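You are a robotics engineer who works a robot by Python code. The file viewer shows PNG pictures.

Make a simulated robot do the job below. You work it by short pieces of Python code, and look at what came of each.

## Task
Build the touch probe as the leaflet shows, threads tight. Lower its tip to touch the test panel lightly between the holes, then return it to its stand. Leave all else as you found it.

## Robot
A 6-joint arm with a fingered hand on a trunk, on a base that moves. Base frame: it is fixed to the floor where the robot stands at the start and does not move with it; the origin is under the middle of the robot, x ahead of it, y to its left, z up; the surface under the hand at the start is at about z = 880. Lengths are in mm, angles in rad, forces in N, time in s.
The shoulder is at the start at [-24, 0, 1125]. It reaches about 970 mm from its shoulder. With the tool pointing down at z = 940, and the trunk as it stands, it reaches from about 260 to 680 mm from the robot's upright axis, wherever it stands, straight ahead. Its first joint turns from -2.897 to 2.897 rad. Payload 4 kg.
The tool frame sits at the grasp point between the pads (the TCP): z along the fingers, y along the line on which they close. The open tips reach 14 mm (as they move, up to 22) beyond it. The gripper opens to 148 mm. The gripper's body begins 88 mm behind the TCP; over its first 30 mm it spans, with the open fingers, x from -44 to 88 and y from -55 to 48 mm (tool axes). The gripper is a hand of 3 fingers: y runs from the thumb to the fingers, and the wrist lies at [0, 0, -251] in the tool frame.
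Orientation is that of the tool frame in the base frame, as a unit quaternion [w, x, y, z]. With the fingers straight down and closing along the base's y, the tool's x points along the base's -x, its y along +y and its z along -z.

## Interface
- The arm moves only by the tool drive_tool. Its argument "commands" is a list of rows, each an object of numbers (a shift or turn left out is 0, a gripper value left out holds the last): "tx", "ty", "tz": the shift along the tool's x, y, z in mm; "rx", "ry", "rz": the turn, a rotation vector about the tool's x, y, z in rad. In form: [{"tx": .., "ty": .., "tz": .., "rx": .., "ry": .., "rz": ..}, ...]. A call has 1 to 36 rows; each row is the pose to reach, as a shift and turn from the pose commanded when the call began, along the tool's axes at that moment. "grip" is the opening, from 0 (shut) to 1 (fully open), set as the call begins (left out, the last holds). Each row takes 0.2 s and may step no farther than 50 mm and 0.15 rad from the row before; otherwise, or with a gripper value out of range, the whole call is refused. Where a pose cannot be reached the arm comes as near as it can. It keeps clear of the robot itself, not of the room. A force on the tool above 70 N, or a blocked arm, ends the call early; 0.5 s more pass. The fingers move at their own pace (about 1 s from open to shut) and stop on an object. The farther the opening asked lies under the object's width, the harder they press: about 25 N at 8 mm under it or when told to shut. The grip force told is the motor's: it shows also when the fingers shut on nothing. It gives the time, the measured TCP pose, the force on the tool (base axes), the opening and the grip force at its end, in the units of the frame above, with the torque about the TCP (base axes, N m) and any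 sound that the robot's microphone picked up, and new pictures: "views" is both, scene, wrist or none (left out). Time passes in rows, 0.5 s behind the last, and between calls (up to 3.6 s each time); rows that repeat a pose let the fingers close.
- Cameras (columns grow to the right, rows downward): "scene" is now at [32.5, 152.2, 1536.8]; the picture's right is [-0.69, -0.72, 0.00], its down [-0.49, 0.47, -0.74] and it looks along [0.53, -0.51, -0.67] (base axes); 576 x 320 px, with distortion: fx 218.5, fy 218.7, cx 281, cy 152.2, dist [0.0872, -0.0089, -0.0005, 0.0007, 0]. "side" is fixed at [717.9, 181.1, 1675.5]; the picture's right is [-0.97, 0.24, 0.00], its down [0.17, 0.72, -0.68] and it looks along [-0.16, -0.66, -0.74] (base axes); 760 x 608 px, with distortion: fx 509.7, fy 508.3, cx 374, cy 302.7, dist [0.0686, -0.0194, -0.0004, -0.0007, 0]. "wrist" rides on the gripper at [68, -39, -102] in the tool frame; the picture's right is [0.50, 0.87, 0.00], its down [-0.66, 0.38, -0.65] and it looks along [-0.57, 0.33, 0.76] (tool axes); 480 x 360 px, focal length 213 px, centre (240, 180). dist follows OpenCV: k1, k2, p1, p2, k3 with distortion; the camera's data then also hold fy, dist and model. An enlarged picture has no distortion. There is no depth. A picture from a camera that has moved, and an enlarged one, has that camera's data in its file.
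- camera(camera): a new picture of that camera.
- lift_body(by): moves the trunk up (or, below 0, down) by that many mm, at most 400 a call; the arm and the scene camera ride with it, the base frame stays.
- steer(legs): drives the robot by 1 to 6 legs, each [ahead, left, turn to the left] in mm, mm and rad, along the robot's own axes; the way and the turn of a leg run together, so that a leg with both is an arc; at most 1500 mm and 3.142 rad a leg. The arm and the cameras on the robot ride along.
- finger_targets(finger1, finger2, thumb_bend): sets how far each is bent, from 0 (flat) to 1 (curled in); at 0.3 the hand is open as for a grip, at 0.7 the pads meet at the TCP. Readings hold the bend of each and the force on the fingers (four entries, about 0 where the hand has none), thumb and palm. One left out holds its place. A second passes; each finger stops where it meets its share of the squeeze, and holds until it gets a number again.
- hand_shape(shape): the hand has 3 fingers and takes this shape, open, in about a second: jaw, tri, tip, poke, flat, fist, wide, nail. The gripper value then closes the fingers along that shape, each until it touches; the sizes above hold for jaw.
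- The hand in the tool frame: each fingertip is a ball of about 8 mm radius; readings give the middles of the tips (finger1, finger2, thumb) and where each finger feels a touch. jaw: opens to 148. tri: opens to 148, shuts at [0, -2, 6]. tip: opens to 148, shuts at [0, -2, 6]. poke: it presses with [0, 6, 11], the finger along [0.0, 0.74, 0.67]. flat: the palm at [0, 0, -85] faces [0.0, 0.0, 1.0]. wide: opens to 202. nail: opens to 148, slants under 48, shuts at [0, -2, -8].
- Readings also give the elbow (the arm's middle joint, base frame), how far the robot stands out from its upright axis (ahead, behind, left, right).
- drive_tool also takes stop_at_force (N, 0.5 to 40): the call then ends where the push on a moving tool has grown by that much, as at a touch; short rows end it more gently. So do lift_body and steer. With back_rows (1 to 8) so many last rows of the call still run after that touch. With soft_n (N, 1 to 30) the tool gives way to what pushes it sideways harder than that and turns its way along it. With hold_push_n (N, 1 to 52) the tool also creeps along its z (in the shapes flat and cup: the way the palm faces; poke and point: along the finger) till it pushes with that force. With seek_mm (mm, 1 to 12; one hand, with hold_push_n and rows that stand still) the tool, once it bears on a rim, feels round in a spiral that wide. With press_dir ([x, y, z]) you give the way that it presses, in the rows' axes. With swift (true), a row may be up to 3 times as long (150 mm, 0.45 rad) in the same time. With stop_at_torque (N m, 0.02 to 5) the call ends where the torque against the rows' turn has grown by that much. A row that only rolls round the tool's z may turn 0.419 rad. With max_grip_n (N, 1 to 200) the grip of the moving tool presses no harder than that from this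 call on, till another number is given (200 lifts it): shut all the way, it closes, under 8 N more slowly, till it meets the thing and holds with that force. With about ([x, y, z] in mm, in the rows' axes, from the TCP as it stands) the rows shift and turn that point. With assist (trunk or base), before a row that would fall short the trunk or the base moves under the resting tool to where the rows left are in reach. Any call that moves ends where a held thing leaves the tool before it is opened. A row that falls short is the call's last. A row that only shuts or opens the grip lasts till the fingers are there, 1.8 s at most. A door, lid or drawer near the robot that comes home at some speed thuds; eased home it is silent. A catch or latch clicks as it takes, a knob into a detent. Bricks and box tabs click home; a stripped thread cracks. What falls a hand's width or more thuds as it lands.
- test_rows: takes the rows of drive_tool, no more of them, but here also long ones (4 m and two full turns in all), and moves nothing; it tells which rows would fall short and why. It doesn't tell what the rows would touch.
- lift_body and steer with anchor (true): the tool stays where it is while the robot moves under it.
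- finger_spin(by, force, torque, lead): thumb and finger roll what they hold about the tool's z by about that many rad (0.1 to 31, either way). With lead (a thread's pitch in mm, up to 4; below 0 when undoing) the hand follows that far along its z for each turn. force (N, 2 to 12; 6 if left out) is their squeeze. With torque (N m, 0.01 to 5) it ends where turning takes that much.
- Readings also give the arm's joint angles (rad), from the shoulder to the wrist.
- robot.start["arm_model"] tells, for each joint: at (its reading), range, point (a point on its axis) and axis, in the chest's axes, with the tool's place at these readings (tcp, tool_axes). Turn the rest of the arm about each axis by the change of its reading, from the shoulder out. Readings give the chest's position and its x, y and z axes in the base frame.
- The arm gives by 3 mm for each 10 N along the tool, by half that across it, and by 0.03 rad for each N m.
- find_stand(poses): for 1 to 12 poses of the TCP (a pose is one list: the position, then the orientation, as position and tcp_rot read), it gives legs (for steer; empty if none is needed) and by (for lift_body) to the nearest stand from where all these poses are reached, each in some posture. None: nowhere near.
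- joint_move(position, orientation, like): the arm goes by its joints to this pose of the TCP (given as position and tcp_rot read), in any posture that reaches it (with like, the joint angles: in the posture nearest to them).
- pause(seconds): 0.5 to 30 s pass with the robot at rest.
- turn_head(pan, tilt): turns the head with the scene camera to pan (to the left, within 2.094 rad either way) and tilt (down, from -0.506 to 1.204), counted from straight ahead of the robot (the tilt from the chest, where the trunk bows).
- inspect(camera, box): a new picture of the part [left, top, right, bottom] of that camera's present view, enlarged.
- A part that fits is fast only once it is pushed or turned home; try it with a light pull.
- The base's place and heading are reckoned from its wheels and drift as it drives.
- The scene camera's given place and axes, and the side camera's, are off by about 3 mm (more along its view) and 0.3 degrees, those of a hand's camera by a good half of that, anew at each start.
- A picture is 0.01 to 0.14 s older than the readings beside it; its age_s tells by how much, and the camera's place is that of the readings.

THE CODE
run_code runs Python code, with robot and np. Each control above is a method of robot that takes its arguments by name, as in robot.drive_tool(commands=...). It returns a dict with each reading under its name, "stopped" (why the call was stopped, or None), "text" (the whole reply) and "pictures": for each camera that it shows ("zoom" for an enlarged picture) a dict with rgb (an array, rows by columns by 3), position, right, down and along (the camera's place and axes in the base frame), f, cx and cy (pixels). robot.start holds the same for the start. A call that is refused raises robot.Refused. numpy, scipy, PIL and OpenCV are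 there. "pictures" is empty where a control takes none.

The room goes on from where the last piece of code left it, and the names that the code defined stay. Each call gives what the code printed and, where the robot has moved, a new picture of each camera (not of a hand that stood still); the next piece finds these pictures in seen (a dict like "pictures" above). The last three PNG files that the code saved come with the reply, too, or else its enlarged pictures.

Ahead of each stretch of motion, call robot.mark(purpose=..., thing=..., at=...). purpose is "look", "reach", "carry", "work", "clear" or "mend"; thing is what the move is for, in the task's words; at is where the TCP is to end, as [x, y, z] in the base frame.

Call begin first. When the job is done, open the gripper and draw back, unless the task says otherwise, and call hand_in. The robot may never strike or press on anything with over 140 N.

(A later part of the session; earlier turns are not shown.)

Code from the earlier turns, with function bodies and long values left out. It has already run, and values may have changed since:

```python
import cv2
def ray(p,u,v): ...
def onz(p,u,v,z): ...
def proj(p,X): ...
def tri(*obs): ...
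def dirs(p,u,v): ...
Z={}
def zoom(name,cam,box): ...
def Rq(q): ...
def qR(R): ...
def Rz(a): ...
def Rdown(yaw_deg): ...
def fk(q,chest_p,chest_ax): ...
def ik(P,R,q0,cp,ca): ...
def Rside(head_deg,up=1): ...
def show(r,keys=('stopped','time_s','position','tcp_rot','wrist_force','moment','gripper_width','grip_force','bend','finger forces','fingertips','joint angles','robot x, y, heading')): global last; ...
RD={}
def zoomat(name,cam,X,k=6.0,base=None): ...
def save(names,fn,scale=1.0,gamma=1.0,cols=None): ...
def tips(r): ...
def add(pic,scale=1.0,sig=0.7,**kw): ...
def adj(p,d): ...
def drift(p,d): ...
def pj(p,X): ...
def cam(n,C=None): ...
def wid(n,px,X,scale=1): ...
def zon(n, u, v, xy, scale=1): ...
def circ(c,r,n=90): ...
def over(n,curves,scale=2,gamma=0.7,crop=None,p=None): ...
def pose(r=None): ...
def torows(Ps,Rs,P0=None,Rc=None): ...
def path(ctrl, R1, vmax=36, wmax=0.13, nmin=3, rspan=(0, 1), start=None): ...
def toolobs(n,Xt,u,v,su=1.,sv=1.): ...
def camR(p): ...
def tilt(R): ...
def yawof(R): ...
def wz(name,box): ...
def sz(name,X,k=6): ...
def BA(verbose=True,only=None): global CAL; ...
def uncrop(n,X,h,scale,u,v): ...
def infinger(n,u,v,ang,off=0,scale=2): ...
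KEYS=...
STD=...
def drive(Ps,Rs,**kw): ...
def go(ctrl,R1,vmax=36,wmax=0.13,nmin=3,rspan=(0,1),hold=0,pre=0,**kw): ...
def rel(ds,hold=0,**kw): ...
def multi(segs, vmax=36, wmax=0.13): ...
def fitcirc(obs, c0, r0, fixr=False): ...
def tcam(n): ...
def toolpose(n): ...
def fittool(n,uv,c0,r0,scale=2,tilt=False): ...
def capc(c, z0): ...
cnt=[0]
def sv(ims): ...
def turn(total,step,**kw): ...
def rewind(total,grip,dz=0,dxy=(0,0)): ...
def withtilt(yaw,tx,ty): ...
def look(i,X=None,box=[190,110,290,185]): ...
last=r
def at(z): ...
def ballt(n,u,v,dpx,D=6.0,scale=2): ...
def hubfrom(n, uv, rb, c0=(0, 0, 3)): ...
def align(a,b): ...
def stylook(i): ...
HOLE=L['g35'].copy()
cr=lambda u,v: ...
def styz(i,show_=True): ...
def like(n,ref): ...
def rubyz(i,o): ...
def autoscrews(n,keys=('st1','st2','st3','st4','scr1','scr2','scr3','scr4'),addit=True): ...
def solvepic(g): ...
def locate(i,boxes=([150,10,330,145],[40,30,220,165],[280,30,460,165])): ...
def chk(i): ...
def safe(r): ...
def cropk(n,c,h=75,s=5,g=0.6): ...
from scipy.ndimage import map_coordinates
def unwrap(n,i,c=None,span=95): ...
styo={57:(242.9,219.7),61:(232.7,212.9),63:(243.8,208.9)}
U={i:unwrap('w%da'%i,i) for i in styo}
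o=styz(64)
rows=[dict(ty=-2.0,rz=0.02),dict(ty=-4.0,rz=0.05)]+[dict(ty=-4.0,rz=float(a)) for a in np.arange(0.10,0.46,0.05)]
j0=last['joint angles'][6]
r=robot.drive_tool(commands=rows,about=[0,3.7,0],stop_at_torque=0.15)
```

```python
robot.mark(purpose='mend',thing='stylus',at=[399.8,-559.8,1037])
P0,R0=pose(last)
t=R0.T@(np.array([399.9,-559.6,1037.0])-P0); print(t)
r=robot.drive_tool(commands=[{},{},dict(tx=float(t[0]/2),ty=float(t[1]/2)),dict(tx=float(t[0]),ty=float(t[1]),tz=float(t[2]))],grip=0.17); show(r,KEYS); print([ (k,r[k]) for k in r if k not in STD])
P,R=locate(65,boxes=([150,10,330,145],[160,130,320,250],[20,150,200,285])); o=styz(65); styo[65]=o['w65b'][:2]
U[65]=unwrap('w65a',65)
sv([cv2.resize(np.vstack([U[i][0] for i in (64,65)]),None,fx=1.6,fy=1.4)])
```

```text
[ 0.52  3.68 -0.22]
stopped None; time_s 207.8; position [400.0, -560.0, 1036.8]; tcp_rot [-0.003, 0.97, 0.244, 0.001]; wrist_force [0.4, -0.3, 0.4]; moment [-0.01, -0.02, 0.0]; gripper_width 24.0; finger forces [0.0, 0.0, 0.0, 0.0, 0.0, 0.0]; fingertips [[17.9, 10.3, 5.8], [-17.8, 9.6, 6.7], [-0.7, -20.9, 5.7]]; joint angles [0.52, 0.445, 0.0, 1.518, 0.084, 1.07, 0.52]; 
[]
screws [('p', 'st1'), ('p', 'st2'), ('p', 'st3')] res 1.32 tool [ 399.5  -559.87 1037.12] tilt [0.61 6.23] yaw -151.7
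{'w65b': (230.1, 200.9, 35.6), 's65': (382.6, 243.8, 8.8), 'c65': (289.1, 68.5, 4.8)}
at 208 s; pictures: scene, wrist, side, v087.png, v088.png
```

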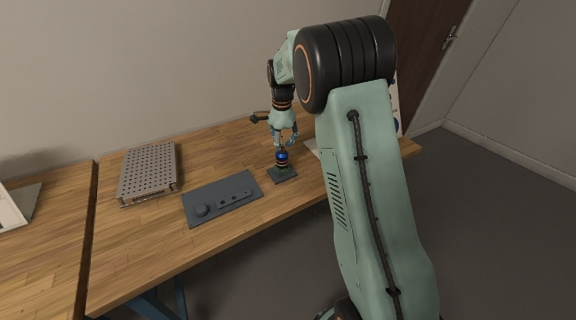

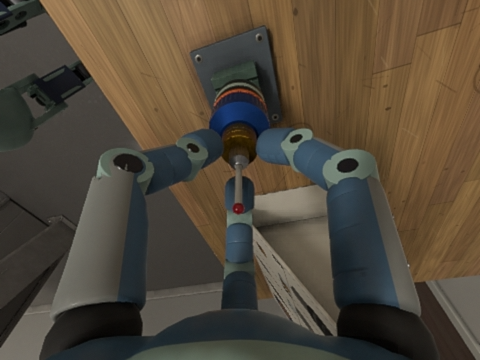

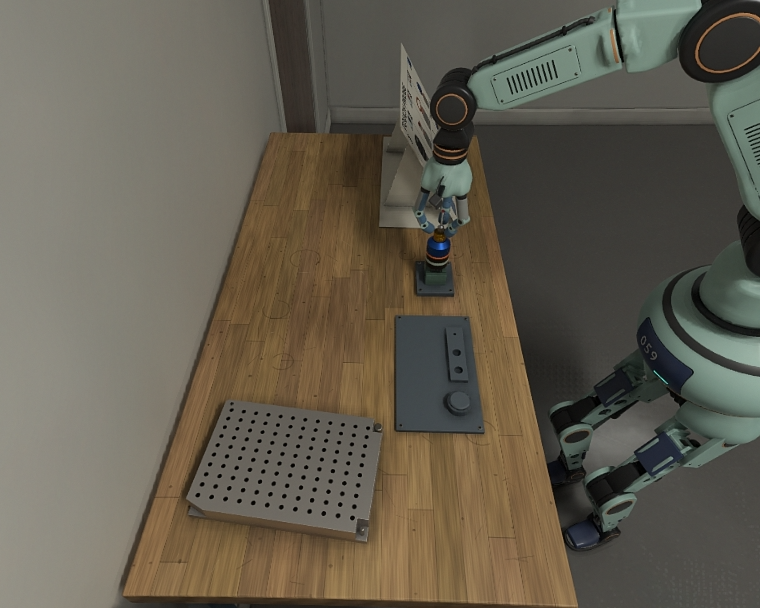

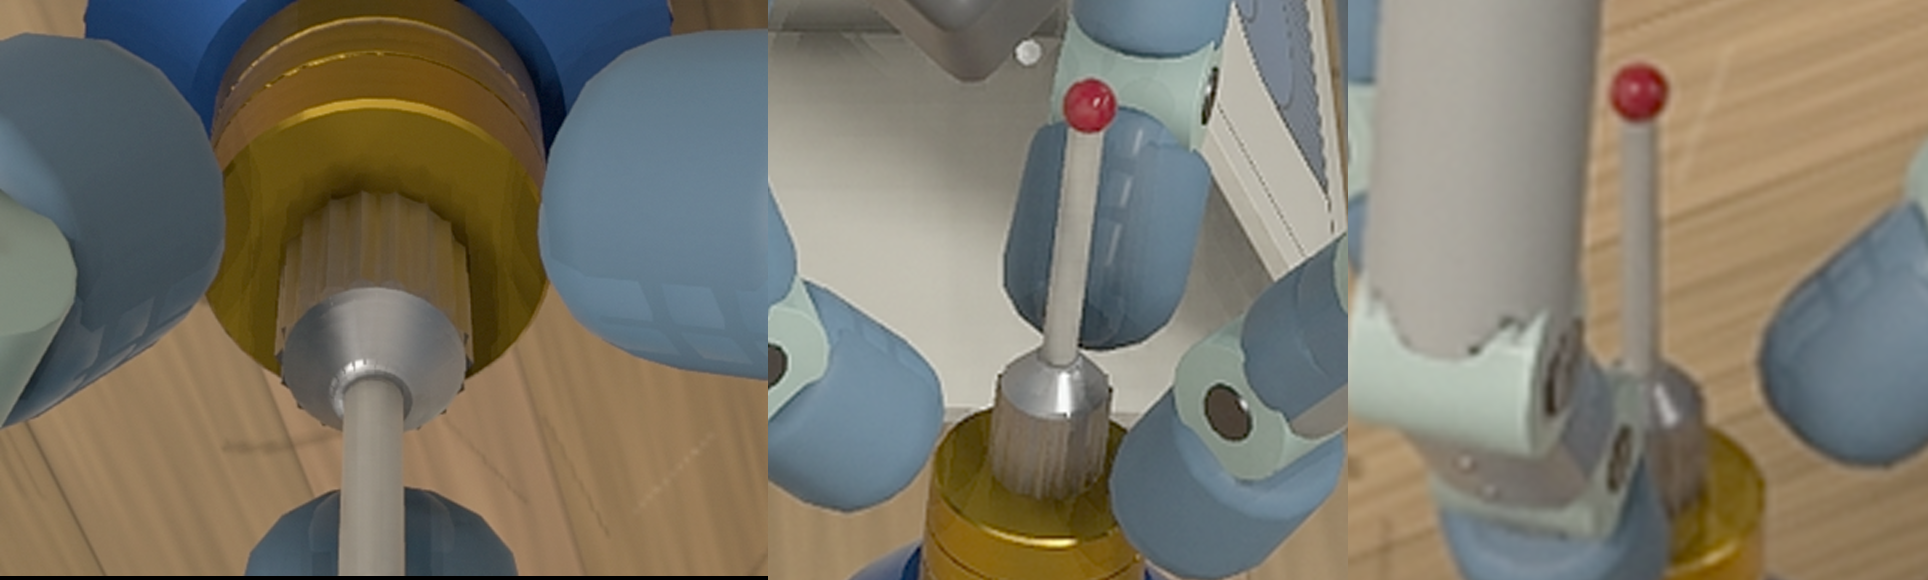

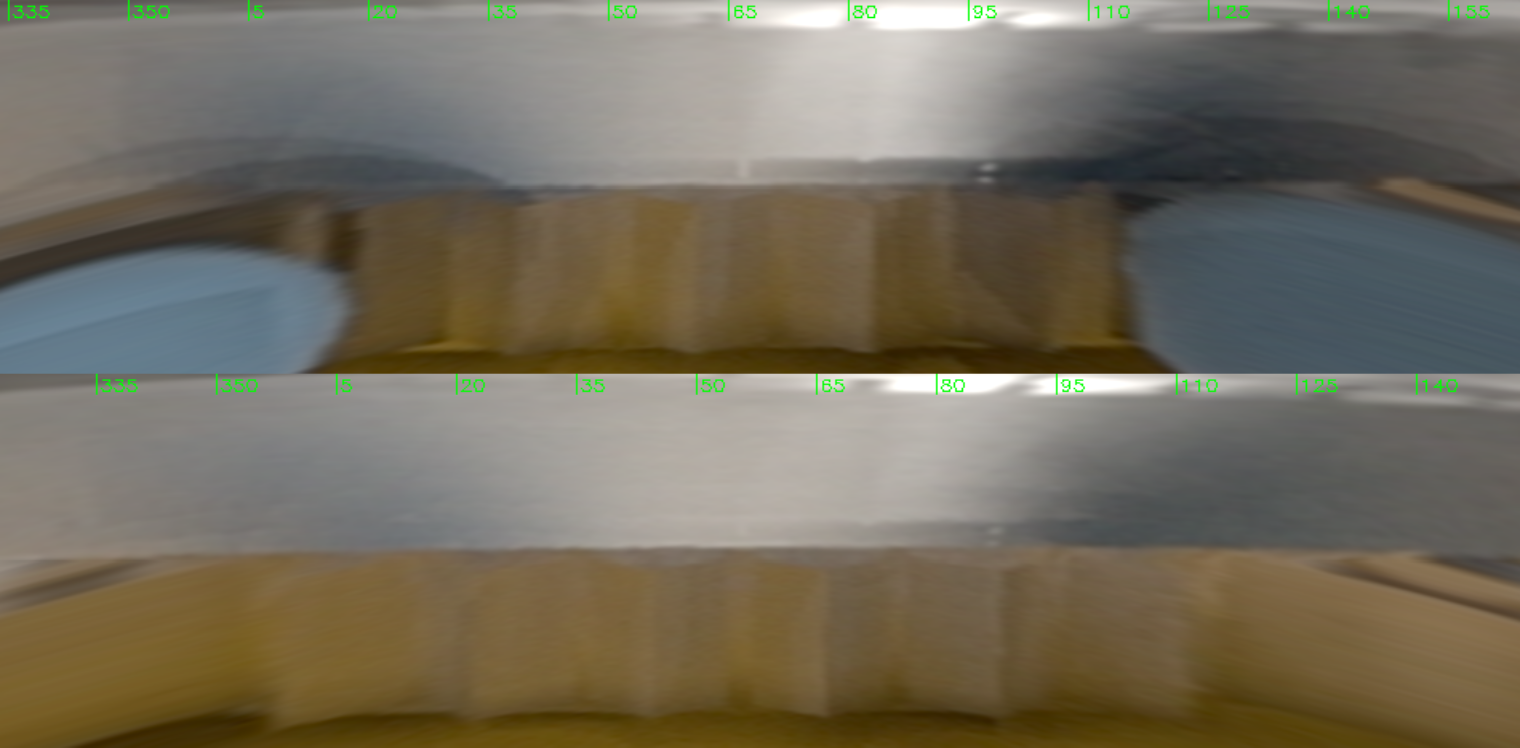

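```python
def unwrap2(n,c,r,z0,z1,span=60,st=0.08):
    p=cam(n); a0=np.degrees(np.arctan2(*(p['position'][:2]-c)[::-1]))
    A=np.radians(np.round(a0)+np.arange(-span,span,st))
    X=np.array([[c[0]+r*np.cos(A),c[1]+r*np.sin(A),np.full(len(A),z)] for z in np.arange(z0,z1,0.25)]).transpose(0,2,1)
    uv=pj(p,X)-0.5
    im=np.stack([map_coordinates(Z[n]['rgb'][...,k].astype(float),[uv[...,1],uv[...,0]],order=3) for k in range(3)],-1)[::-1]
    out=np.clip(255*(np.clip(im,0,255)/160)**0.6,0,255).astype(np.uint8).copy()
    for d in range(-400,400,10):
        x=int((d-np.degrees(A[0]))/st)
        if 0<=x<out.shape[1]: cv2.line(out,(x,0),(x,14),(0,255,0),1); cv2.putText(out,str(d%360),(x+2,12),0,0.4,(0,255,0),1)
    return out,np.degrees(A),im
V={}
for i in (57,61,63,64,65):
    c=onz(cam('w%db'%i),*styo[i],1069.6)[:2]
    V[i]=unwrap2('w%dp'%i,c,23.6,950,998)
sv([np.vstack([V[i][0] for i in V])])
```

```text
at 208 s; pictures: v089.png
```

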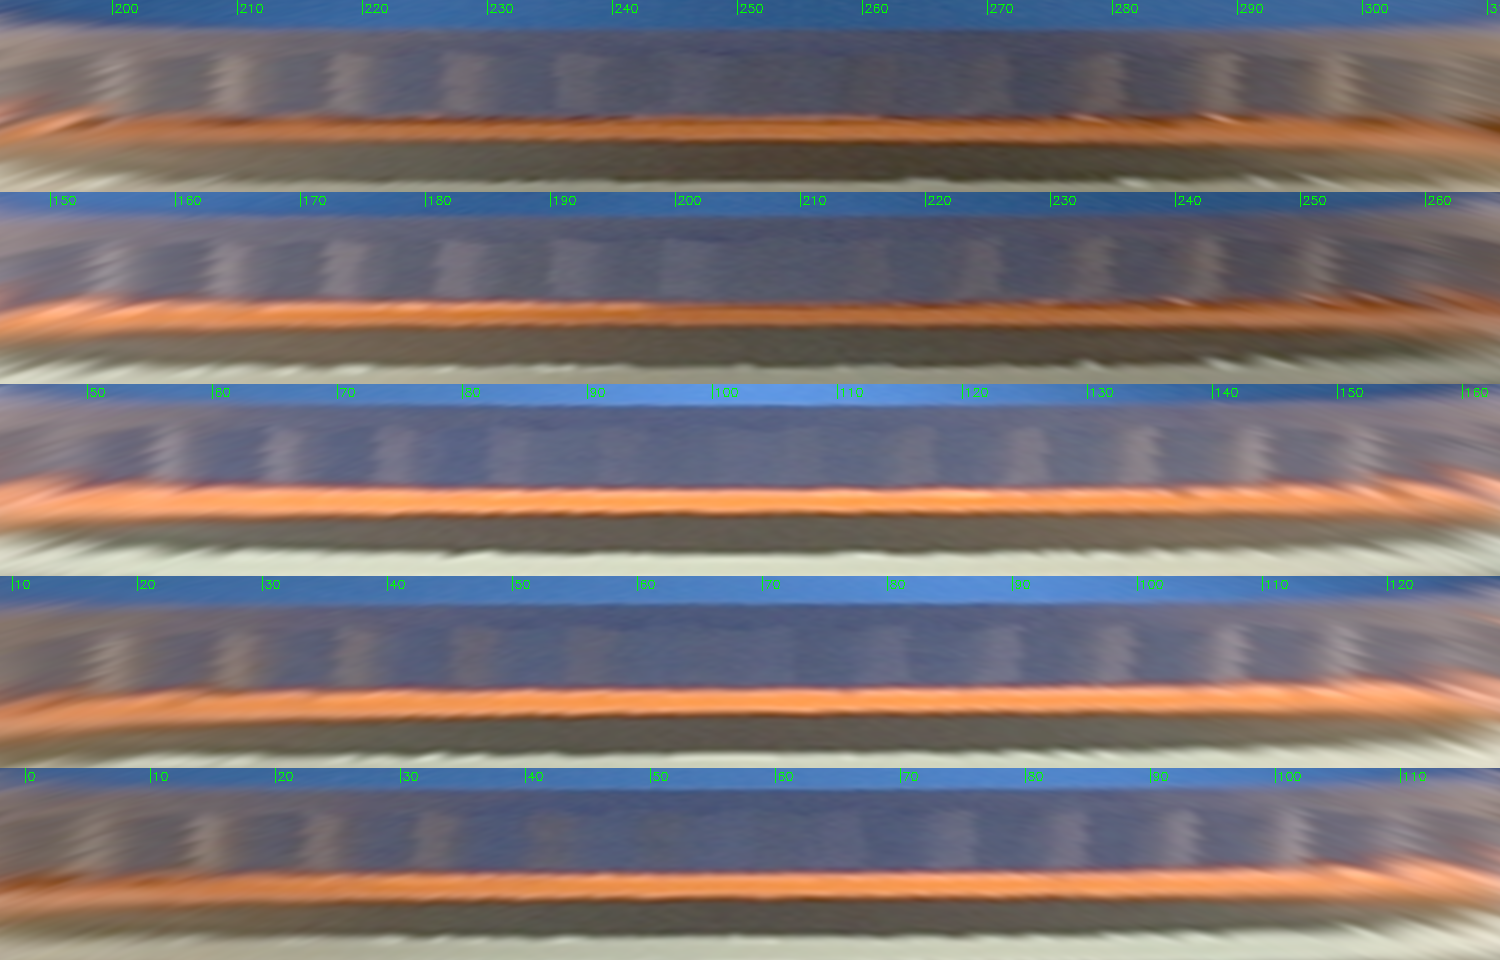

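```python
seen_t=set()
for k,v in RD.items():
    t=v.get('time_s')
    if t in seen_t: continue
    seen_t.add(t)
    print(k,t,np.round(v['position'],0).tolist(),'j7',v['joint angles'][6],'M',v['moment'],'w',v['gripper_width'],v.get('finger forces'),v.get('shape'))
```

```text
w1s 3.3 [344.0, -454.0, 1144.0] j7 -1.965 M [-0.01, -0.01, 0.02] w 148.0 [0.0, 0.1, 0.0, 0.1, 0.1, 0.1] jaw
w2a 6.2 [492.0, -328.0, 949.0] j7 -2.332 M [0.03, 0.01, -0.03] w 32.2 [0.0, 0.0, 0.0, 0.0, 0.0, 0.1] jaw
w3 7.4 [490.0, -330.0, 915.0] j7 -2.318 M [0.01, 0.01, -0.02] w 32.3 [0.0, 0.1, 0.0, 0.1, 0.0, 0.0] jaw
w0a 0.0 [404.0, -155.0, 1145.0] j7 -1.965 M [-0.03, 0.0, 0.02] w 148.0 [0.0, 0.0, 0.1, 0.0, 0.1, 0.1] jaw
w4 8.9 [489.0, -330.0, 915.0] j7 -2.318 M [0.02, 0.0, -0.02] w 9.8 [19.3, 18.5, 0.0, 0.0, 19.2, 0.0] jaw
w5a 12.4 [403.0, -550.0, 1010.0] j7 -1.834 M [0.0, 0.02, 0.02] w 9.8 [19.3, 17.9, 0.0, 0.0, 19.2, 0.0] jaw
w6a 14.1 [402.0, -551.0, 996.0] j7 -1.836 M [-0.03, 0.02, -0.04] w 9.8 [19.4, 17.9, 0.1, 0.0, 19.3, 0.0] jaw
w7a 15.2 [402.0, -552.0, 996.0] j7 -1.836 M [0.0, 0.01, -0.01] w 34.1 [0.0, 0.0, 0.0, 0.0, 0.0, 0.0] jaw
w8a 18.8 [484.0, -364.0, 913.0] j7 -2.402 M [-0.01, 0.01, 0.03] w 33.8 [0.0, 0.0, 0.0, 0.0, 0.0, 0.0] jaw
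w9a 24.1 [397.0, -570.0, 1009.0] j7 -1.873 M [0.0, 0.01, -0.02] w 12.3 [15.5, 14.6, 0.0, 0.0, 17.7, 0.0] jaw
w10a 25.7 [398.0, -567.0, 993.0] j7 -1.873 M [0.0, 0.01, 0.01] w 12.1 [15.9, 14.4, 0.0, 0.0, 18.4, 0.0] jaw
w11a 26.8 [398.0, -567.0, 993.0] j7 -1.873 M [0.0, 0.03, -0.04] w 34.1 [0.1, 0.0, 0.0, 0.0, 0.1, 0.1] jaw
w12a 30.7 [460.0, -244.0, 910.0] j7 -1.864 M [0.01, 0.01, 0.0] w 67.3 [0.1, 0.0, 0.0, 0.0, 0.1, 0.0] jaw
w13a 32.5 [459.0, -245.0, 910.0] j7 -1.864 M [-0.03, 0.02, 0.01] w 43.0 [6.3, 6.2, 0.0, 0.1, 6.3, 0.1] jaw
w14a 36.6 [399.0, -561.0, 995.0] j7 -1.857 M [0.03, -0.02, -0.01] w 43.8 [6.7, 6.3, 0.0, 0.1, 6.4, 0.0] jaw
w15a 38.3 [400.0, -561.0, 973.0] j7 -1.857 M [-0.03, 0.01, -0.03] w 43.8 [6.8, 5.8, 0.1, 0.0, 6.6, 0.0] jaw
s16 39.5 [400.0, -560.0, 971.0] j7 -1.857 M [-0.02, 0.01, 0.01] w 68.5 [0.1, 0.0, 0.0, 0.0, 0.0, 0.0] jaw
w17a 44.2 [473.0, -417.0, 908.0] j7 -2.581 M [0.01, 0.0, 0.04] w 68.4 [0.0, 0.1, 0.0, 0.1, 0.0, 0.1] jaw
w18a 45.7 [473.0, -417.0, 908.0] j7 -2.58 M [0.0, 0.0, 0.0] w 44.1 [17.0, 15.5, 0.1, 0.1, 16.3, 0.0] jaw
w19a 48.9 [399.0, -562.0, 1008.0] j7 -2.899 M [0.0, 0.01, 0.0] w 44.1 [21.1, 21.4, 0.0, 0.0, 21.9, 0.0] jaw
w20a 51.4 [400.0, -560.0, 991.0] j7 -2.899 M [0.02, 0.0, 0.01] w 44.3 [22.1, 21.9, 0.1, 0.1, 22.7, 0.1] jaw
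w21a 56.5 [399.0, -560.0, 990.0] j7 2.855 M [-0.01, 0.02, 0.0] w 44.4 [22.2, 22.0, 0.0, 0.0, 22.8, 0.0] jaw
w22a 60.8 [400.0, -559.0, 989.0] j7 -2.901 M [0.06, 0.01, -0.02] w 60.5 [0.0, 0.1, 0.0, 0.0, 0.0, 0.0] jaw
w23a 66.5 [401.0, -560.0, 985.0] j7 2.901 M [-0.04, -0.05, 0.06] w 41.7 [23.2, 23.7, 0.0, 0.0, 24.9, 0.1] jaw
w24a 79.2 [400.0, -561.0, 984.0] j7 2.904 M [-0.06, -0.01, 0.0] w 44.0 [22.3, 21.9, 0.0, 0.1, 23.8, 0.0] jaw
w25a 87.5 [401.0, -559.0, 986.0] j7 0.728 M [-0.01, -0.02, 0.3] w 41.2 [23.2, 23.4, 0.0, 0.1, 24.8, 0.0] jaw
w26a 92.6 [401.0, -559.0, 986.0] j7 1.019 M [0.04, -0.02, 0.66] w 41.1 [23.2, 23.5, 0.1, 0.0, 23.1, 0.1] jaw
w27a 94.9 [401.0, -559.0, 985.0] j7 1.314 M [-0.02, -0.04, 0.87] w 41.5 [25.3, 24.4, 0.1, 0.1, 25.4, 0.1] jaw
s28 96.0 [401.0, -560.0, 984.0] j7 1.339 M [0.04, -0.02, 0.01] w 61.3 [0.0, 0.1, 0.0, 0.1, 0.0, 0.0] jaw
w29a 103.1 [523.0, -253.0, 907.0] j7 -0.827 M [-0.03, 0.05, 0.03] w 61.2 [0.1, 0.0, 0.0, 0.1, 0.0, 0.1] jaw
w30a 104.2 [518.0, -253.0, 905.0] j7 -0.829 M [0.0, 0.01, 0.02] w 38.5 [0.0, 0.0, 0.0, 0.1, 0.0, 0.1] jaw
w31a 105.3 [518.0, -253.0, 905.0] j7 -0.829 M [0.01, 0.01, 0.0] w 19.7 [12.4, 12.1, 0.0, 0.0, 12.6, 0.0] jaw
w32a 109.4 [400.0, -559.0, 1030.0] j7 -2.897 M [-0.01, 0.0, -0.02] w 19.8 [13.5, 11.5, 0.0, 0.0, 14.0, 0.1] jaw
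w33a 111.3 [401.0, -560.0, 1017.0] j7 -2.896 M [-0.01, -0.02, 0.04] w 19.8 [13.7, 11.5, 0.0, 0.0, 14.4, 0.1] jaw
w34a 112.8 [400.0, -559.0, 1015.0] j7 -2.896 M [-0.02, 0.03, 0.0] w 20.5 [20.5, 17.1, 0.0, 0.0, 21.8, 0.0] jaw
s35y 114.7 [401.0, -559.0, 1016.0] j7 -2.897 M [-0.01, -0.02, -0.02] w 38.9 [0.1, 0.1, 0.0, 0.1, 0.0, 0.0] jaw
w36a 118.0 [414.0, -393.0, 914.0] j7 -2.566 M [-0.01, -0.02, 0.0] w 39.1 [0.0, 0.0, 0.0, 0.1, 0.1, 0.0] jaw
w37a 118.9 [414.0, -393.0, 911.0] j7 -2.569 M [-0.03, -0.01, 0.0] w 27.4 [0.0, 0.1, 0.0, 0.0, 0.0, 0.0] jaw
w38a 120.9 [413.0, -393.0, 911.0] j7 -2.567 M [0.02, 0.04, 0.0] w 12.7 [16.3, 15.7, 0.0, 0.0, 15.0, 0.0] jaw
w39a 122.3 [414.0, -393.0, 911.0] j7 -2.567 M [-0.02, -0.01, 0.03] w 17.3 [0.5, 0.2, 0.0, 0.1, 0.1, 0.0] jaw
w40a 123.7 [413.0, -394.0, 911.0] j7 -2.569 M [0.02, 0.0, -0.02] w 13.4 [0.0, 3.7, 0.1, 0.0, 0.1, 0.1] fingers
w41a 124.4 [415.0, -393.0, 912.0] j7 -2.571 M [0.04, 0.01, 0.0] w 13.4 [0.0, 2.1, 0.0, 0.0, 0.0, 0.0] fingers
w42a 125.7 [415.0, -394.0, 912.0] j7 -2.567 M [0.0, 0.03, 0.02] w 5.6 [4.4, 3.9, 0.1, 0.0, 2.8, 0.0] fingers
w43a 126.9 [414.0, -393.0, 936.0] j7 -2.566 M [-0.02, 0.02, -0.03] w 6.3 [2.4, 3.2, 0.0, 0.1, 1.8, 0.0] fingers
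w44a 130.5 [399.0, -560.0, 1046.0] j7 -2.834 M [-0.01, -0.01, 0.0] w 6.3 [2.4, 3.0, 0.1, 0.0, 1.9, 0.0] fingers
w45a 132.9 [400.0, -559.0, 1037.0] j7 -2.833 M [-0.01, -0.02, 0.0] w 6.3 [2.1, 1.8, 0.1, 0.0, 3.1, 0.0] fingers
w46a 137.2 [399.0, -558.0, 1033.0] j7 -0.48 M [-0.02, 0.04, 0.01] w 6.3 [2.6, 2.2, 0.0, 0.0, 2.5, 0.0] fingers
w47a 139.6 [401.0, -559.0, 1035.0] j7 2.866 M [0.01, -0.03, 0.02] w 6.4 [2.3, 2.1, 0.1, 0.0, 2.3, 0.0] fingers
w48a 144.0 [401.0, -558.0, 1035.0] j7 -2.852 M [0.0, -0.03, 0.0] w 28.7 [0.1, 0.1, 0.1, 0.1, 0.0, 0.1] jaw
w49a 148.9 [400.0, -560.0, 1035.0] j7 2.899 M [-0.03, 0.01, 0.03] w 5.6 [3.7, 3.8, 0.0, 0.0, 3.0, 0.0] fingers
w50a 158.1 [400.0, -561.0, 1037.0] j7 2.267 M [-0.06, -0.04, 0.05] w 1.3 [9.0, 2.7, 0.0, 0.0, 0.1, 0.0] fingers
w51a 160.1 [398.0, -560.0, 1037.0] j7 2.267 M [0.0, 0.0, 0.01] w 48.6 [0.1, 0.0, 0.0, 0.0, 0.0, 0.1] jaw
w52a 166.4 [399.0, -560.0, 1018.0] j7 -2.838 M [-0.02, 0.0, 0.01] w 23.1 [17.4, 16.3, 0.0, 0.0, 17.5, 0.0] jaw
w53p 169.4 [400.0, -560.0, 1034.0] j7 -2.836 M [-0.01, -0.02, 0.0] w 32.5 [0.1, 0.0, 0.0, 0.0, 0.0, 0.0] jaw
w54p 170.1 [400.0, -559.0, 1036.0] j7 -2.836 M [-0.01, 0.0, 0.01] w 32.5 [0.1, 0.0, 0.0, 0.1, 0.0, 0.0] jaw
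w55p 175.3 [398.0, -560.0, 1035.0] j7 2.878 M [-0.01, 0.01, 0.0] w 6.0 [1.7, 2.2, 0.1, 0.1, 2.3, 0.1] fingers
w57p 179.6 [400.0, -560.0, 1036.0] j7 -2.848 M [0.0, -0.03, 0.01] w 24.1 [0.0, 0.0, 0.1, 0.0, 0.1, 0.1] jaw
w58p 184.0 [400.0, -559.0, 1034.0] j7 1.758 M [-0.01, 0.02, 0.02] w 5.7 [4.2, 2.7, 0.1, 0.0, 2.9, 0.0] fingers
w59p 184.9 [400.0, -560.0, 1036.0] j7 1.754 M [0.01, -0.03, -0.04] w 4.6 [6.9, 7.2, 0.0, 0.0, 8.3, 0.0] fingers
w60p 187.2 [399.0, -559.0, 1036.0] j7 2.852 M [0.01, -0.05, 0.0] w 4.5 [7.3, 7.0, 0.0, 0.1, 8.4, 0.0] fingers
w61p 190.2 [400.0, -559.0, 1036.0] j7 -2.049 M [-0.03, -0.02, 0.02] w 25.9 [0.1, 0.0, 0.0, 0.1, 0.0, 0.1] jaw
k0 191.4 [399.0, -559.0, 1035.0] j7 -2.044 M [0.02, -0.02, 0.04] w 4.7 [6.5, 6.3, 0.1, 0.1, 6.6, 0.0] fingers
w62p 195.2 [399.0, -559.0, 1035.0] j7 -0.246 M [-0.02, -0.03, 0.05] w 4.1 [7.4, 5.9, 0.1, 0.0, 7.4, 0.0] fingers
k1 199.8 [399.0, -560.0, 1038.0] j7 -0.246 M [-0.04, -0.01, 0.05] w 3.1 [8.4, 6.5, 0.0, 0.0, 9.1, 0.0] fingers
k2 202.0 [399.0, -560.0, 1038.0] j7 0.358 M [-0.06, 0.03, 0.04] w 1.5 [8.4, 9.0, 0.0, 0.0, 6.1, 0.1] fingers
w63p 198.5 [400.0, -559.0, 1037.0] j7 -0.246 M [0.01, 0.01, -0.01] w 16.9 [0.0, 0.0, 0.1, 0.0, 0.0, 0.1] jaw
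w64p 202.7 [400.0, -559.0, 1037.0] j7 0.356 M [0.01, -0.05, -0.03] w 5.0 [0.1, 0.0, 0.0, 0.0, 0.1, 0.0] jaw
k3 204.7 [400.0, -562.0, 1038.0] j7 0.354 M [-0.03, -0.05, 0.0] w 3.5 [10.3, 11.9, 0.1, 0.1, 15.8, 0.0] fingers
k4 206.2 [398.0, -557.0, 1037.0] j7 0.522 M [-0.01, 0.01, -0.01] w 0.0 [0.0, 0.0, 0.1, 0.1, 0.0, 0.0] fingers
w65p 207.8 [400.0, -560.0, 1037.0] j7 0.52 M [-0.01, -0.02, 0.0] w 24.0 [0.0, 0.0, 0.0, 0.0, 0.0, 0.0] jaw
at 208 s; pictures: none, as the robot has not moved
```

```python
for k in ['w4','w5a','w9a','w10a','w31a','w34a','w38a','w52a','w18a','w20a','w26a','w27a','w13a','w55p','k0','k1','k3']:
    v=RD[k]; F=np.array(v['fingertips']); print(k,v['gripper_width'],v['grip_force'],v['bend'],v['finger forces'],'\n    tips',v['fingertips'],'r',np.round(np.linalg.norm(F[:,:2],axis=1),1),'\n    touch',v.get('touch'))
```

```text
w4 9.8 20.3 [0.68, 0.68, 0.67] [19.3, 18.5, 0.0, 0.0, 19.2, 0.0] 
    tips [[10.6, 5.5, 6.0], [-10.0, 5.8, 6.1], [-0.5, -12.9, 4.4]] r [11.9 11.6 12.9] 
    touch [[5.4, 2.7, 5.6], [-5.7, 3.0, 5.8], [0.7, -8.1, 5.0]]
w5a 9.8 19.5 [0.68, 0.68, 0.67] [19.3, 17.9, 0.0, 0.0, 19.2, 0.0] 
    tips [[10.6, 5.5, 6.0], [-10.0, 5.8, 6.1], [-0.5, -12.9, 4.4]] r [11.9 11.6 12.9] 
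    touch [[6.1, 2.6, 4.9], [-6.3, 2.2, 5.1], [0.7, -8.0, 4.9]]
w9a 12.3 17.9 [0.69, 0.69, 0.66] [15.5, 14.6, 0.0, 0.0, 17.7, 0.0] 
    tips [[9.6, 4.4, 5.7], [-9.8, 4.8, 4.5], [-0.3, -13.8, 4.6]] r [10.6 10.9 13.8] 
    touch [[5.9, 2.2, 5.2], [-6.4, 2.7, 4.9], [0.4, -8.6, 5.2]]
w10a 12.1 17.7 [0.69, 0.69, 0.66] [15.9, 14.4, 0.0, 0.0, 18.4, 0.0] 
    tips [[9.6, 4.4, 5.7], [-9.8, 4.8, 4.5], [-0.3, -13.8, 4.6]] r [10.6 10.9 13.8] 
    touch [[6.2, 1.5, 5.5], [-5.6, 2.9, 4.9], [-0.4, -9.8, 5.5]]
w31a 19.7 14.2 [0.65, 0.65, 0.65] [12.4, 12.1, 0.0, 0.0, 12.6, 0.0] 
    tips [[14.2, 9.9, 6.4], [-15.2, 7.9, 5.1], [-0.5, -16.8, 5.9]] r [17.3 17.1 16.8] 
    touch [[11.4, 7.1, 6.1], [-10.4, 5.8, 6.0], [1.1, -12.7, 6.0]]
w34a 20.5 20.3 [0.65, 0.66, 0.64] [20.5, 17.1, 0.0, 0.0, 21.8, 0.0] 
    tips [[15.1, 8.9, 5.1], [-14.9, 8.7, 4.7], [0.5, -17.2, 4.5]] r [17.5 17.3 17.2] 
    touch [[12.0, 5.8, 4.9], [-10.7, 6.5, 5.3], [1.3, -12.2, 5.9]]
w38a 12.7 17.9 [0.7, 0.7, 0.65] [16.3, 15.7, 0.0, 0.0, 15.0, 0.0] 
    tips [[7.0, 3.3, 5.3], [-7.2, 5.8, 5.1], [-0.1, -14.8, 3.7]] r [ 7.7  9.2 14.8] 
    touch [[4.0, 1.3, 6.1], [-2.9, 0.9, 5.6], [0.2, -10.3, 3.6]]
w52a 23.1 17.7 [0.66, 0.66, 0.64] [17.4, 16.3, 0.0, 0.0, 17.5, 0.0] 
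    tips [[15.0, 8.4, 5.5], [-13.7, 7.8, 4.8], [0.4, -18.3, 5.4]] r [17.2 15.8 18.3] 
    touch [[10.8, 6.4, 5.6], [-11.1, 6.4, 5.2], [0.2, -13.2, 5.9]]
w18a 44.1 25.4 [0.59, 0.59, 0.58] [17.0, 15.5, 0.1, 0.1, 16.3, 0.0] 
    tips [[25.6, 14.0, 4.7], [-24.0, 14.9, 4.6], [-1.1, -28.5, 5.4]] r [29.2 28.2 28.5] 
    touch [[20.6, 11.5, 5.0], [-20.0, 12.0, 5.8], [-0.9, -24.0, 4.9]]
w20a 44.3 24.8 [0.6, 0.59, 0.58] [22.1, 21.9, 0.1, 0.1, 22.7, 0.1] 
    tips [[23.8, 14.2, 4.3], [-23.9, 13.8, 5.5], [-1.1, -28.5, 5.4]] r [27.7 27.6 28.5] 
    touch [[20.4, 11.1, 4.5], [-20.0, 12.5, 4.7], [-1.0, -22.2, 5.5]]
w26a 41.1 25.0 [0.6, 0.59, 0.59] [23.2, 23.5, 0.1, 0.0, 23.1, 0.1] 
    tips [[23.8, 12.9, 4.5], [-24.8, 14.4, 5.0], [0.1, -27.1, 4.6]] r [27.1 28.7 27.1] 
    touch [[20.7, 11.4, 5.0], [-21.3, 11.9, 4.2], [-0.1, -23.1, 5.4]]
w27a 41.5 24.5 [0.6, 0.59, 0.59] [25.3, 24.4, 0.1, 0.1, 25.4, 0.1] 
    tips [[23.8, 12.9, 4.5], [-24.4, 15.5, 5.4], [0.1, -27.1, 4.6]] r [27.1 28.9 27.1] 
    touch [[20.2, 10.8, 4.8], [-20.6, 12.9, 4.2], [0.1, -23.2, 4.7]]
w13a 43.0 7.7 [0.59, 0.59, 0.59] [6.3, 6.2, 0.0, 0.1, 6.3, 0.1] 
    tips [[24.2, 14.8, 5.8], [-26.5, 16.1, 5.1], [0.0, -28.3, 4.8]] r [28.4 31.  28.3] 
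    touch [[19.6, 12.3, 6.2], [-22.0, 10.8, 5.0], [0.4, -21.5, 4.8]]
w55p 6.0 3.1 [0.68, 0.68, 0.68] [1.7, 2.2, 0.1, 0.1, 2.3, 0.1] 
    tips [[10.7, 6.5, 5.8], [-11.0, 5.6, 6.0], [-0.4, -12.1, 5.3]] r [12.5 12.3 12.1] 
    touch [[5.1, 2.9, 6.0], [-5.1, 3.0, 5.9], [0.1, -5.7, 6.0]]
k0 4.7 9.5 [0.68, 0.67, 0.69] [6.5, 6.3, 0.1, 0.1, 6.6, 0.0] 
    tips [[10.4, 6.1, 6.9], [-10.4, 6.9, 6.9], [0.0, -10.2, 5.5]] r [12.1 12.5 10.2] 
    touch [[5.9, 3.3, 7.1], [-7.0, 3.0, 7.1], [0.0, -5.3, 6.0]]
k1 3.1 12.2 [0.67, 0.66, 0.7] [8.4, 6.5, 0.0, 0.0, 9.1, 0.0] 
    tips [[10.0, 7.1, 8.8], [-11.6, 7.3, 9.1], [0.5, -8.7, 6.7]] r [12.3 13.7  8.7] 
    touch [[4.6, 3.7, 7.8], [-7.4, 4.7, 8.8], [0.5, -3.5, 7.7]]
k3 3.5 19.2 [0.66, 0.67, 0.7] [10.3, 11.9, 0.1, 0.1, 15.8, 0.0] 
    tips [[9.4, 8.8, 7.9], [-9.4, 8.5, 8.7], [-0.2, -6.8, 5.8]] r [12.9 12.7  6.8] 
    touch [[5.5, 6.3, 7.9], [-4.9, 6.0, 8.1], [-0.3, -2.0, 6.0]]
at 208 s; pictures: none, as the robot has not moved
```

```python
robot.mark(purpose='work',thing='stylus',at=[399.5,-559.5,1035.4])
r=robot.drive_tool(commands=[dict(tx=0.1,ty=-1.1,tz=1.55)]); show(r,KEYS)
P,R=chk(66)
```

```text
stopped None; time_s 208.3; position [398.4, -559.1, 1036.1]; tcp_rot [-0.003, 0.97, 0.244, 0.001]; wrist_force [0.2, 0.0, 0.2]; moment [-0.01, -0.04, 0.01]; gripper_width 24.0; finger forces [0.1, 0.1, 0.0, 0.0, 0.0, 0.0]; fingertips [[17.9, 10.3, 5.8], [-17.8, 9.6, 6.7], [-0.7, -20.9, 5.7]]; joint angles [0.52, 0.443, 0.0, 1.524, 0.084, 1.065, 0.52]; 
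screws [('p', 'st1'), ('p', 'st2'), ('p', 'st3')] res 1.27 tool [ 398.39 -559.08 1036.23] tilt [0.43 5.6 ] yaw -151.7
{'w66b': (245.7, 211.7, 36.1), 's66': (382.4, 243.8, 8.9), 'c66': (289.1, 68.3, 4.8)}
ruby [ 398.66 -559.83 1069.6 ] [0.09, 0.12, 0.06] gap -0.13 in tool [ -0.01   0.62 -33.37]
at 208 s; pictures: scene, wrist, side, v090.png
```

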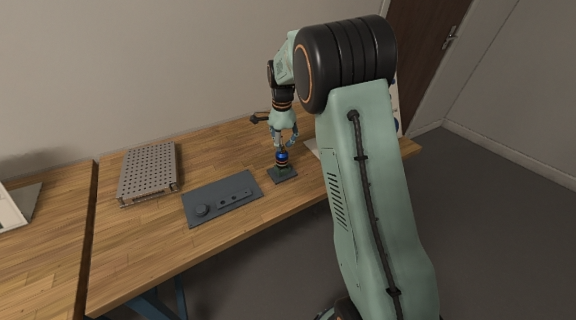

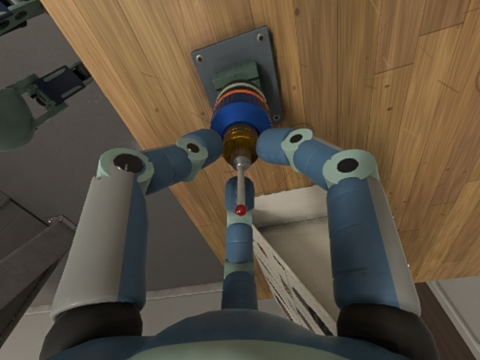

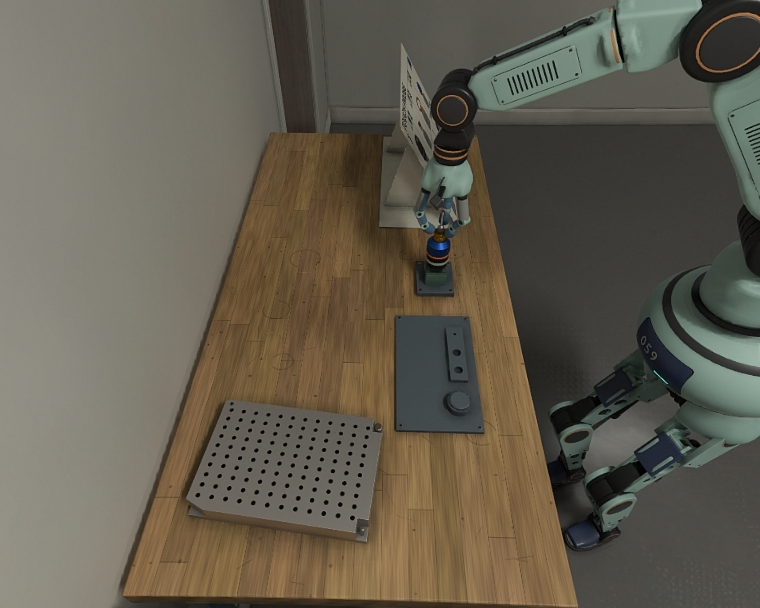

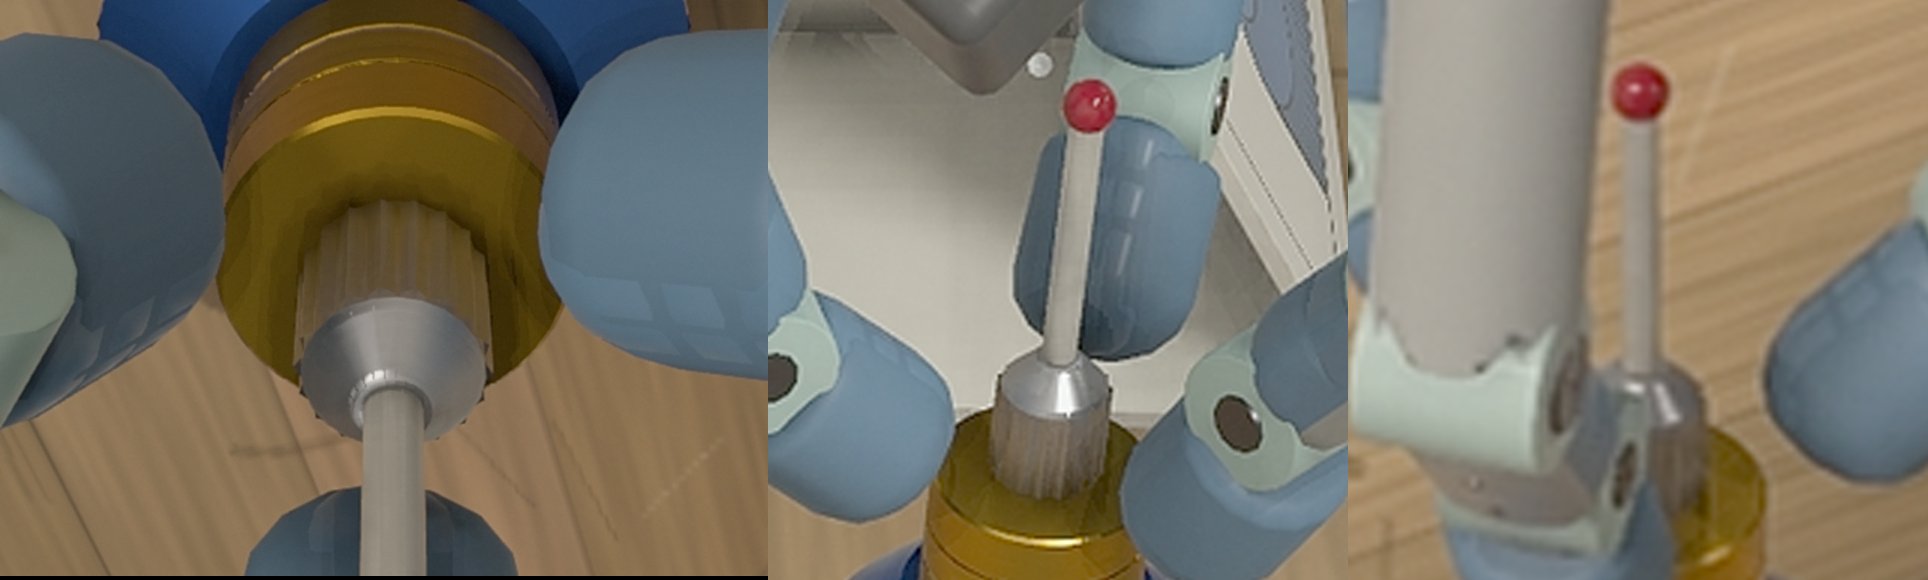

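```python
r=robot.drive_tool(commands=[dict(tz=0.8,ty=0.3)]*4,grip=0,max_grip_n=7); show(r,KEYS); print(r.get('touch'),r['bend'],r['grip_force']); print([ (k,r[k]) for k in r if k not in STD])
wz('k5',[200,125,280,185]); sz('k5s',HOLE+[0,0,25])
sv([over('k5',[],1.6,0.6),over('k5s',[],3,0.6,(HOLE+[0,0,25],290))])
```

```text
stopped None; time_s 210.7; position [398.7, -559.9, 1035.0]; tcp_rot [-0.003, 0.97, 0.244, 0.001]; wrist_force [-0.1, 0.0, 0.0]; mean force [-0.02, 0.19, -0.15]; moment [0.03, 0.04, -0.02]; gripper_width 6.8; finger forces [6.5, 5.9, 0.0, 0.1, 7.1, 0.1]; fingertips [[10.1, 5.7, 6.0], [-11.0, 5.8, 6.2], [-0.6, -10.0, 6.0]]; joint angles [0.52, 0.447, 0.0, 1.52, 0.084, 1.065, 0.518]; 
[[4.4, 4.1, 5.9], [-4.7, 5.5, 5.8], [0.5, -4.0, 6.2]] [0.68, 0.68, 0.69] 7.0
[]
at 211 s; pictures: scene, wrist, side, v091.png
```

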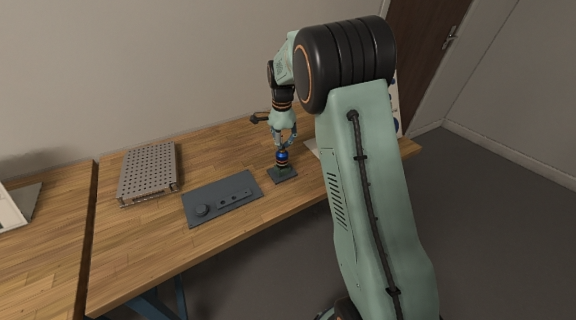

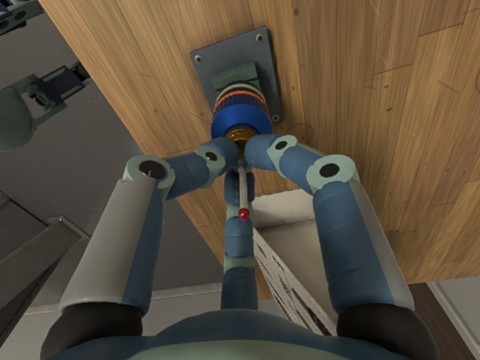

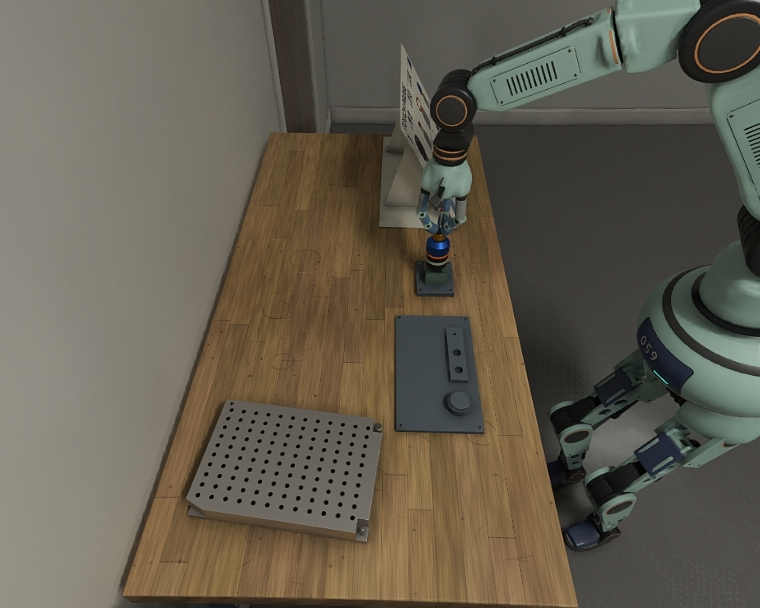

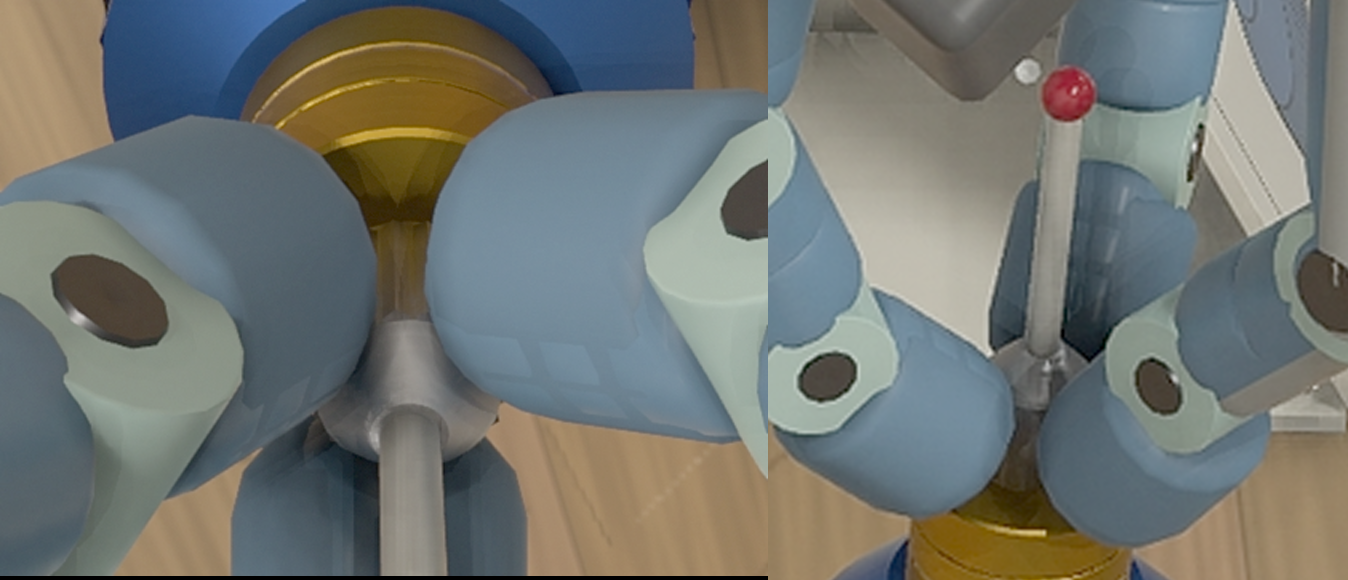

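```python
r=robot.drive_tool(commands=[{},{}],grip=0,max_grip_n=15); show(r,KEYS); print(r.get('touch'),r['bend'],r['grip_force']); print([ (k,r[k]) for k in r if k not in STD])
wz('k6',[200,125,280,185])
T=np.array(r['touch'],float); c=T.mean(0); print('centre',c)
if T[:,2].max()<9 and np.abs(r['mean force']).max()<3 and np.hypot(*c[:2])<2.3 and min(r['finger forces'][k] for k in (0,1,4))>10:
    rows=[dict(ty=-float(c[1])*min(1,a/0.1),rz=float(a)) for a in np.arange(0.05,0.56,0.05)]
    j0=last['joint angles'][6]
    r=robot.drive_tool(commands=rows,about=[float(c[0]),float(c[1]),0],stop_at_torque=0.12); show(r,KEYS); print(r.get('touch'),r['bend']); print([ (k,r[k]) for k in r if k not in STD]); print('turned',r['joint angles'][6]-j0)
wz('k7',[200,125,280,185]); sz('k7s',HOLE+[0,0,25])
sv([over('k6',[],1.6,0.6),over('k7',[],1.6,0.6),over('k7s',[],3,0.6,(HOLE+[0,0,25],290))])
```

```text
stopped None; time_s 211.2; position [398.6, -559.9, 1034.7]; tcp_rot [-0.003, 0.97, 0.244, 0.001]; wrist_force [-0.4, 0.4, 0.0]; mean force [-0.13, 0.14, -0.29]; moment [-0.01, 0.01, -0.01]; gripper_width 7.0; finger forces [12.6, 11.8, 0.1, 0.1, 12.8, 0.1]; fingertips [[10.1, 5.7, 6.1], [-9.9, 6.5, 4.9], [-0.5, -8.7, 4.5]]; joint angles [0.52, 0.447, 0.0, 1.522, 0.084, 1.063, 0.518]; 
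[[5.3, 4.6, 5.8], [-4.4, 5.1, 5.3], [0.7, -3.6, 4.8]] [0.68, 0.68, 0.69] 14.6
[]
centre [0.53 2.03 5.3 ]
stopped None; time_s 214.1; position [400.0, -557.5, 1035.4]; tcp_rot [-0.005, 1.0, -0.026, 0.002]; wrist_force [-1.2, 1.0, 0.0]; moment [-0.02, -0.02, 0.12]; gripper_width 7.0; finger forces [15.6, 13.5, 0.0, 0.0, 12.9, 0.1]; fingertips [[10.4, 3.8, 4.9], [-9.2, 7.5, 4.7], [-0.5, -8.7, 4.5]]; joint angles [0.517, 0.443, 0.0, 1.529, 0.087, 1.058, 1.065]; 
[[5.6, 3.7, 5.2], [-4.4, 5.0, 4.6], [-0.6, -3.9, 4.7]] [0.68, 0.69, 0.69]
[]
turned 0.5469999999999999
at 214 s; pictures: scene, wrist, side
```

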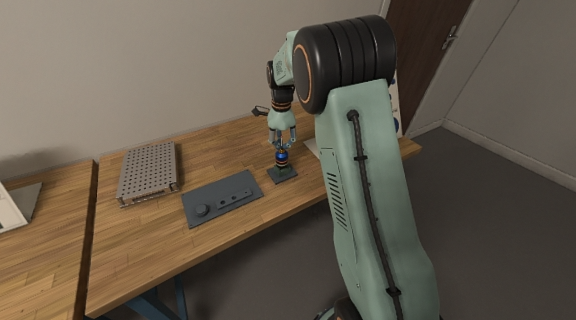

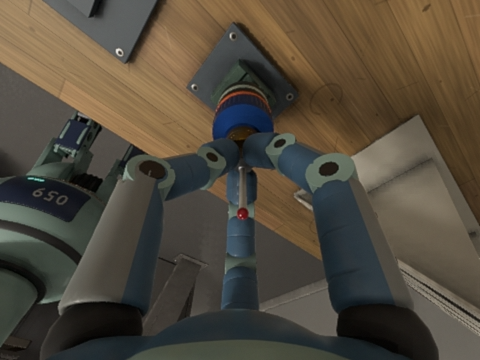

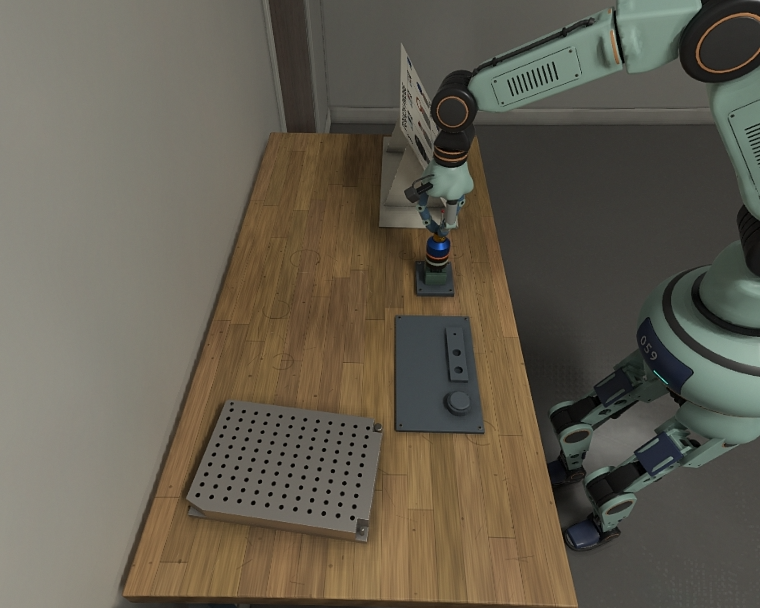

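```python
print('k7' in Z,'k7s' in Z,cnt)
if 'k7' not in Z: wz('k7',[200,125,280,185])
if 'k7s' not in Z: sz('k7s',HOLE+[0,0,25])
sv([over('k6',[],1.6,0.6),over('k7',[],1.6,0.6),over('k7s',[],3,0.6,(HOLE+[0,0,25],290))])
sv([cropk('k6',(255,240)),cropk('k7',(255,240))])
```

```text
True True [92]
at 214 s; pictures: v094.png
```

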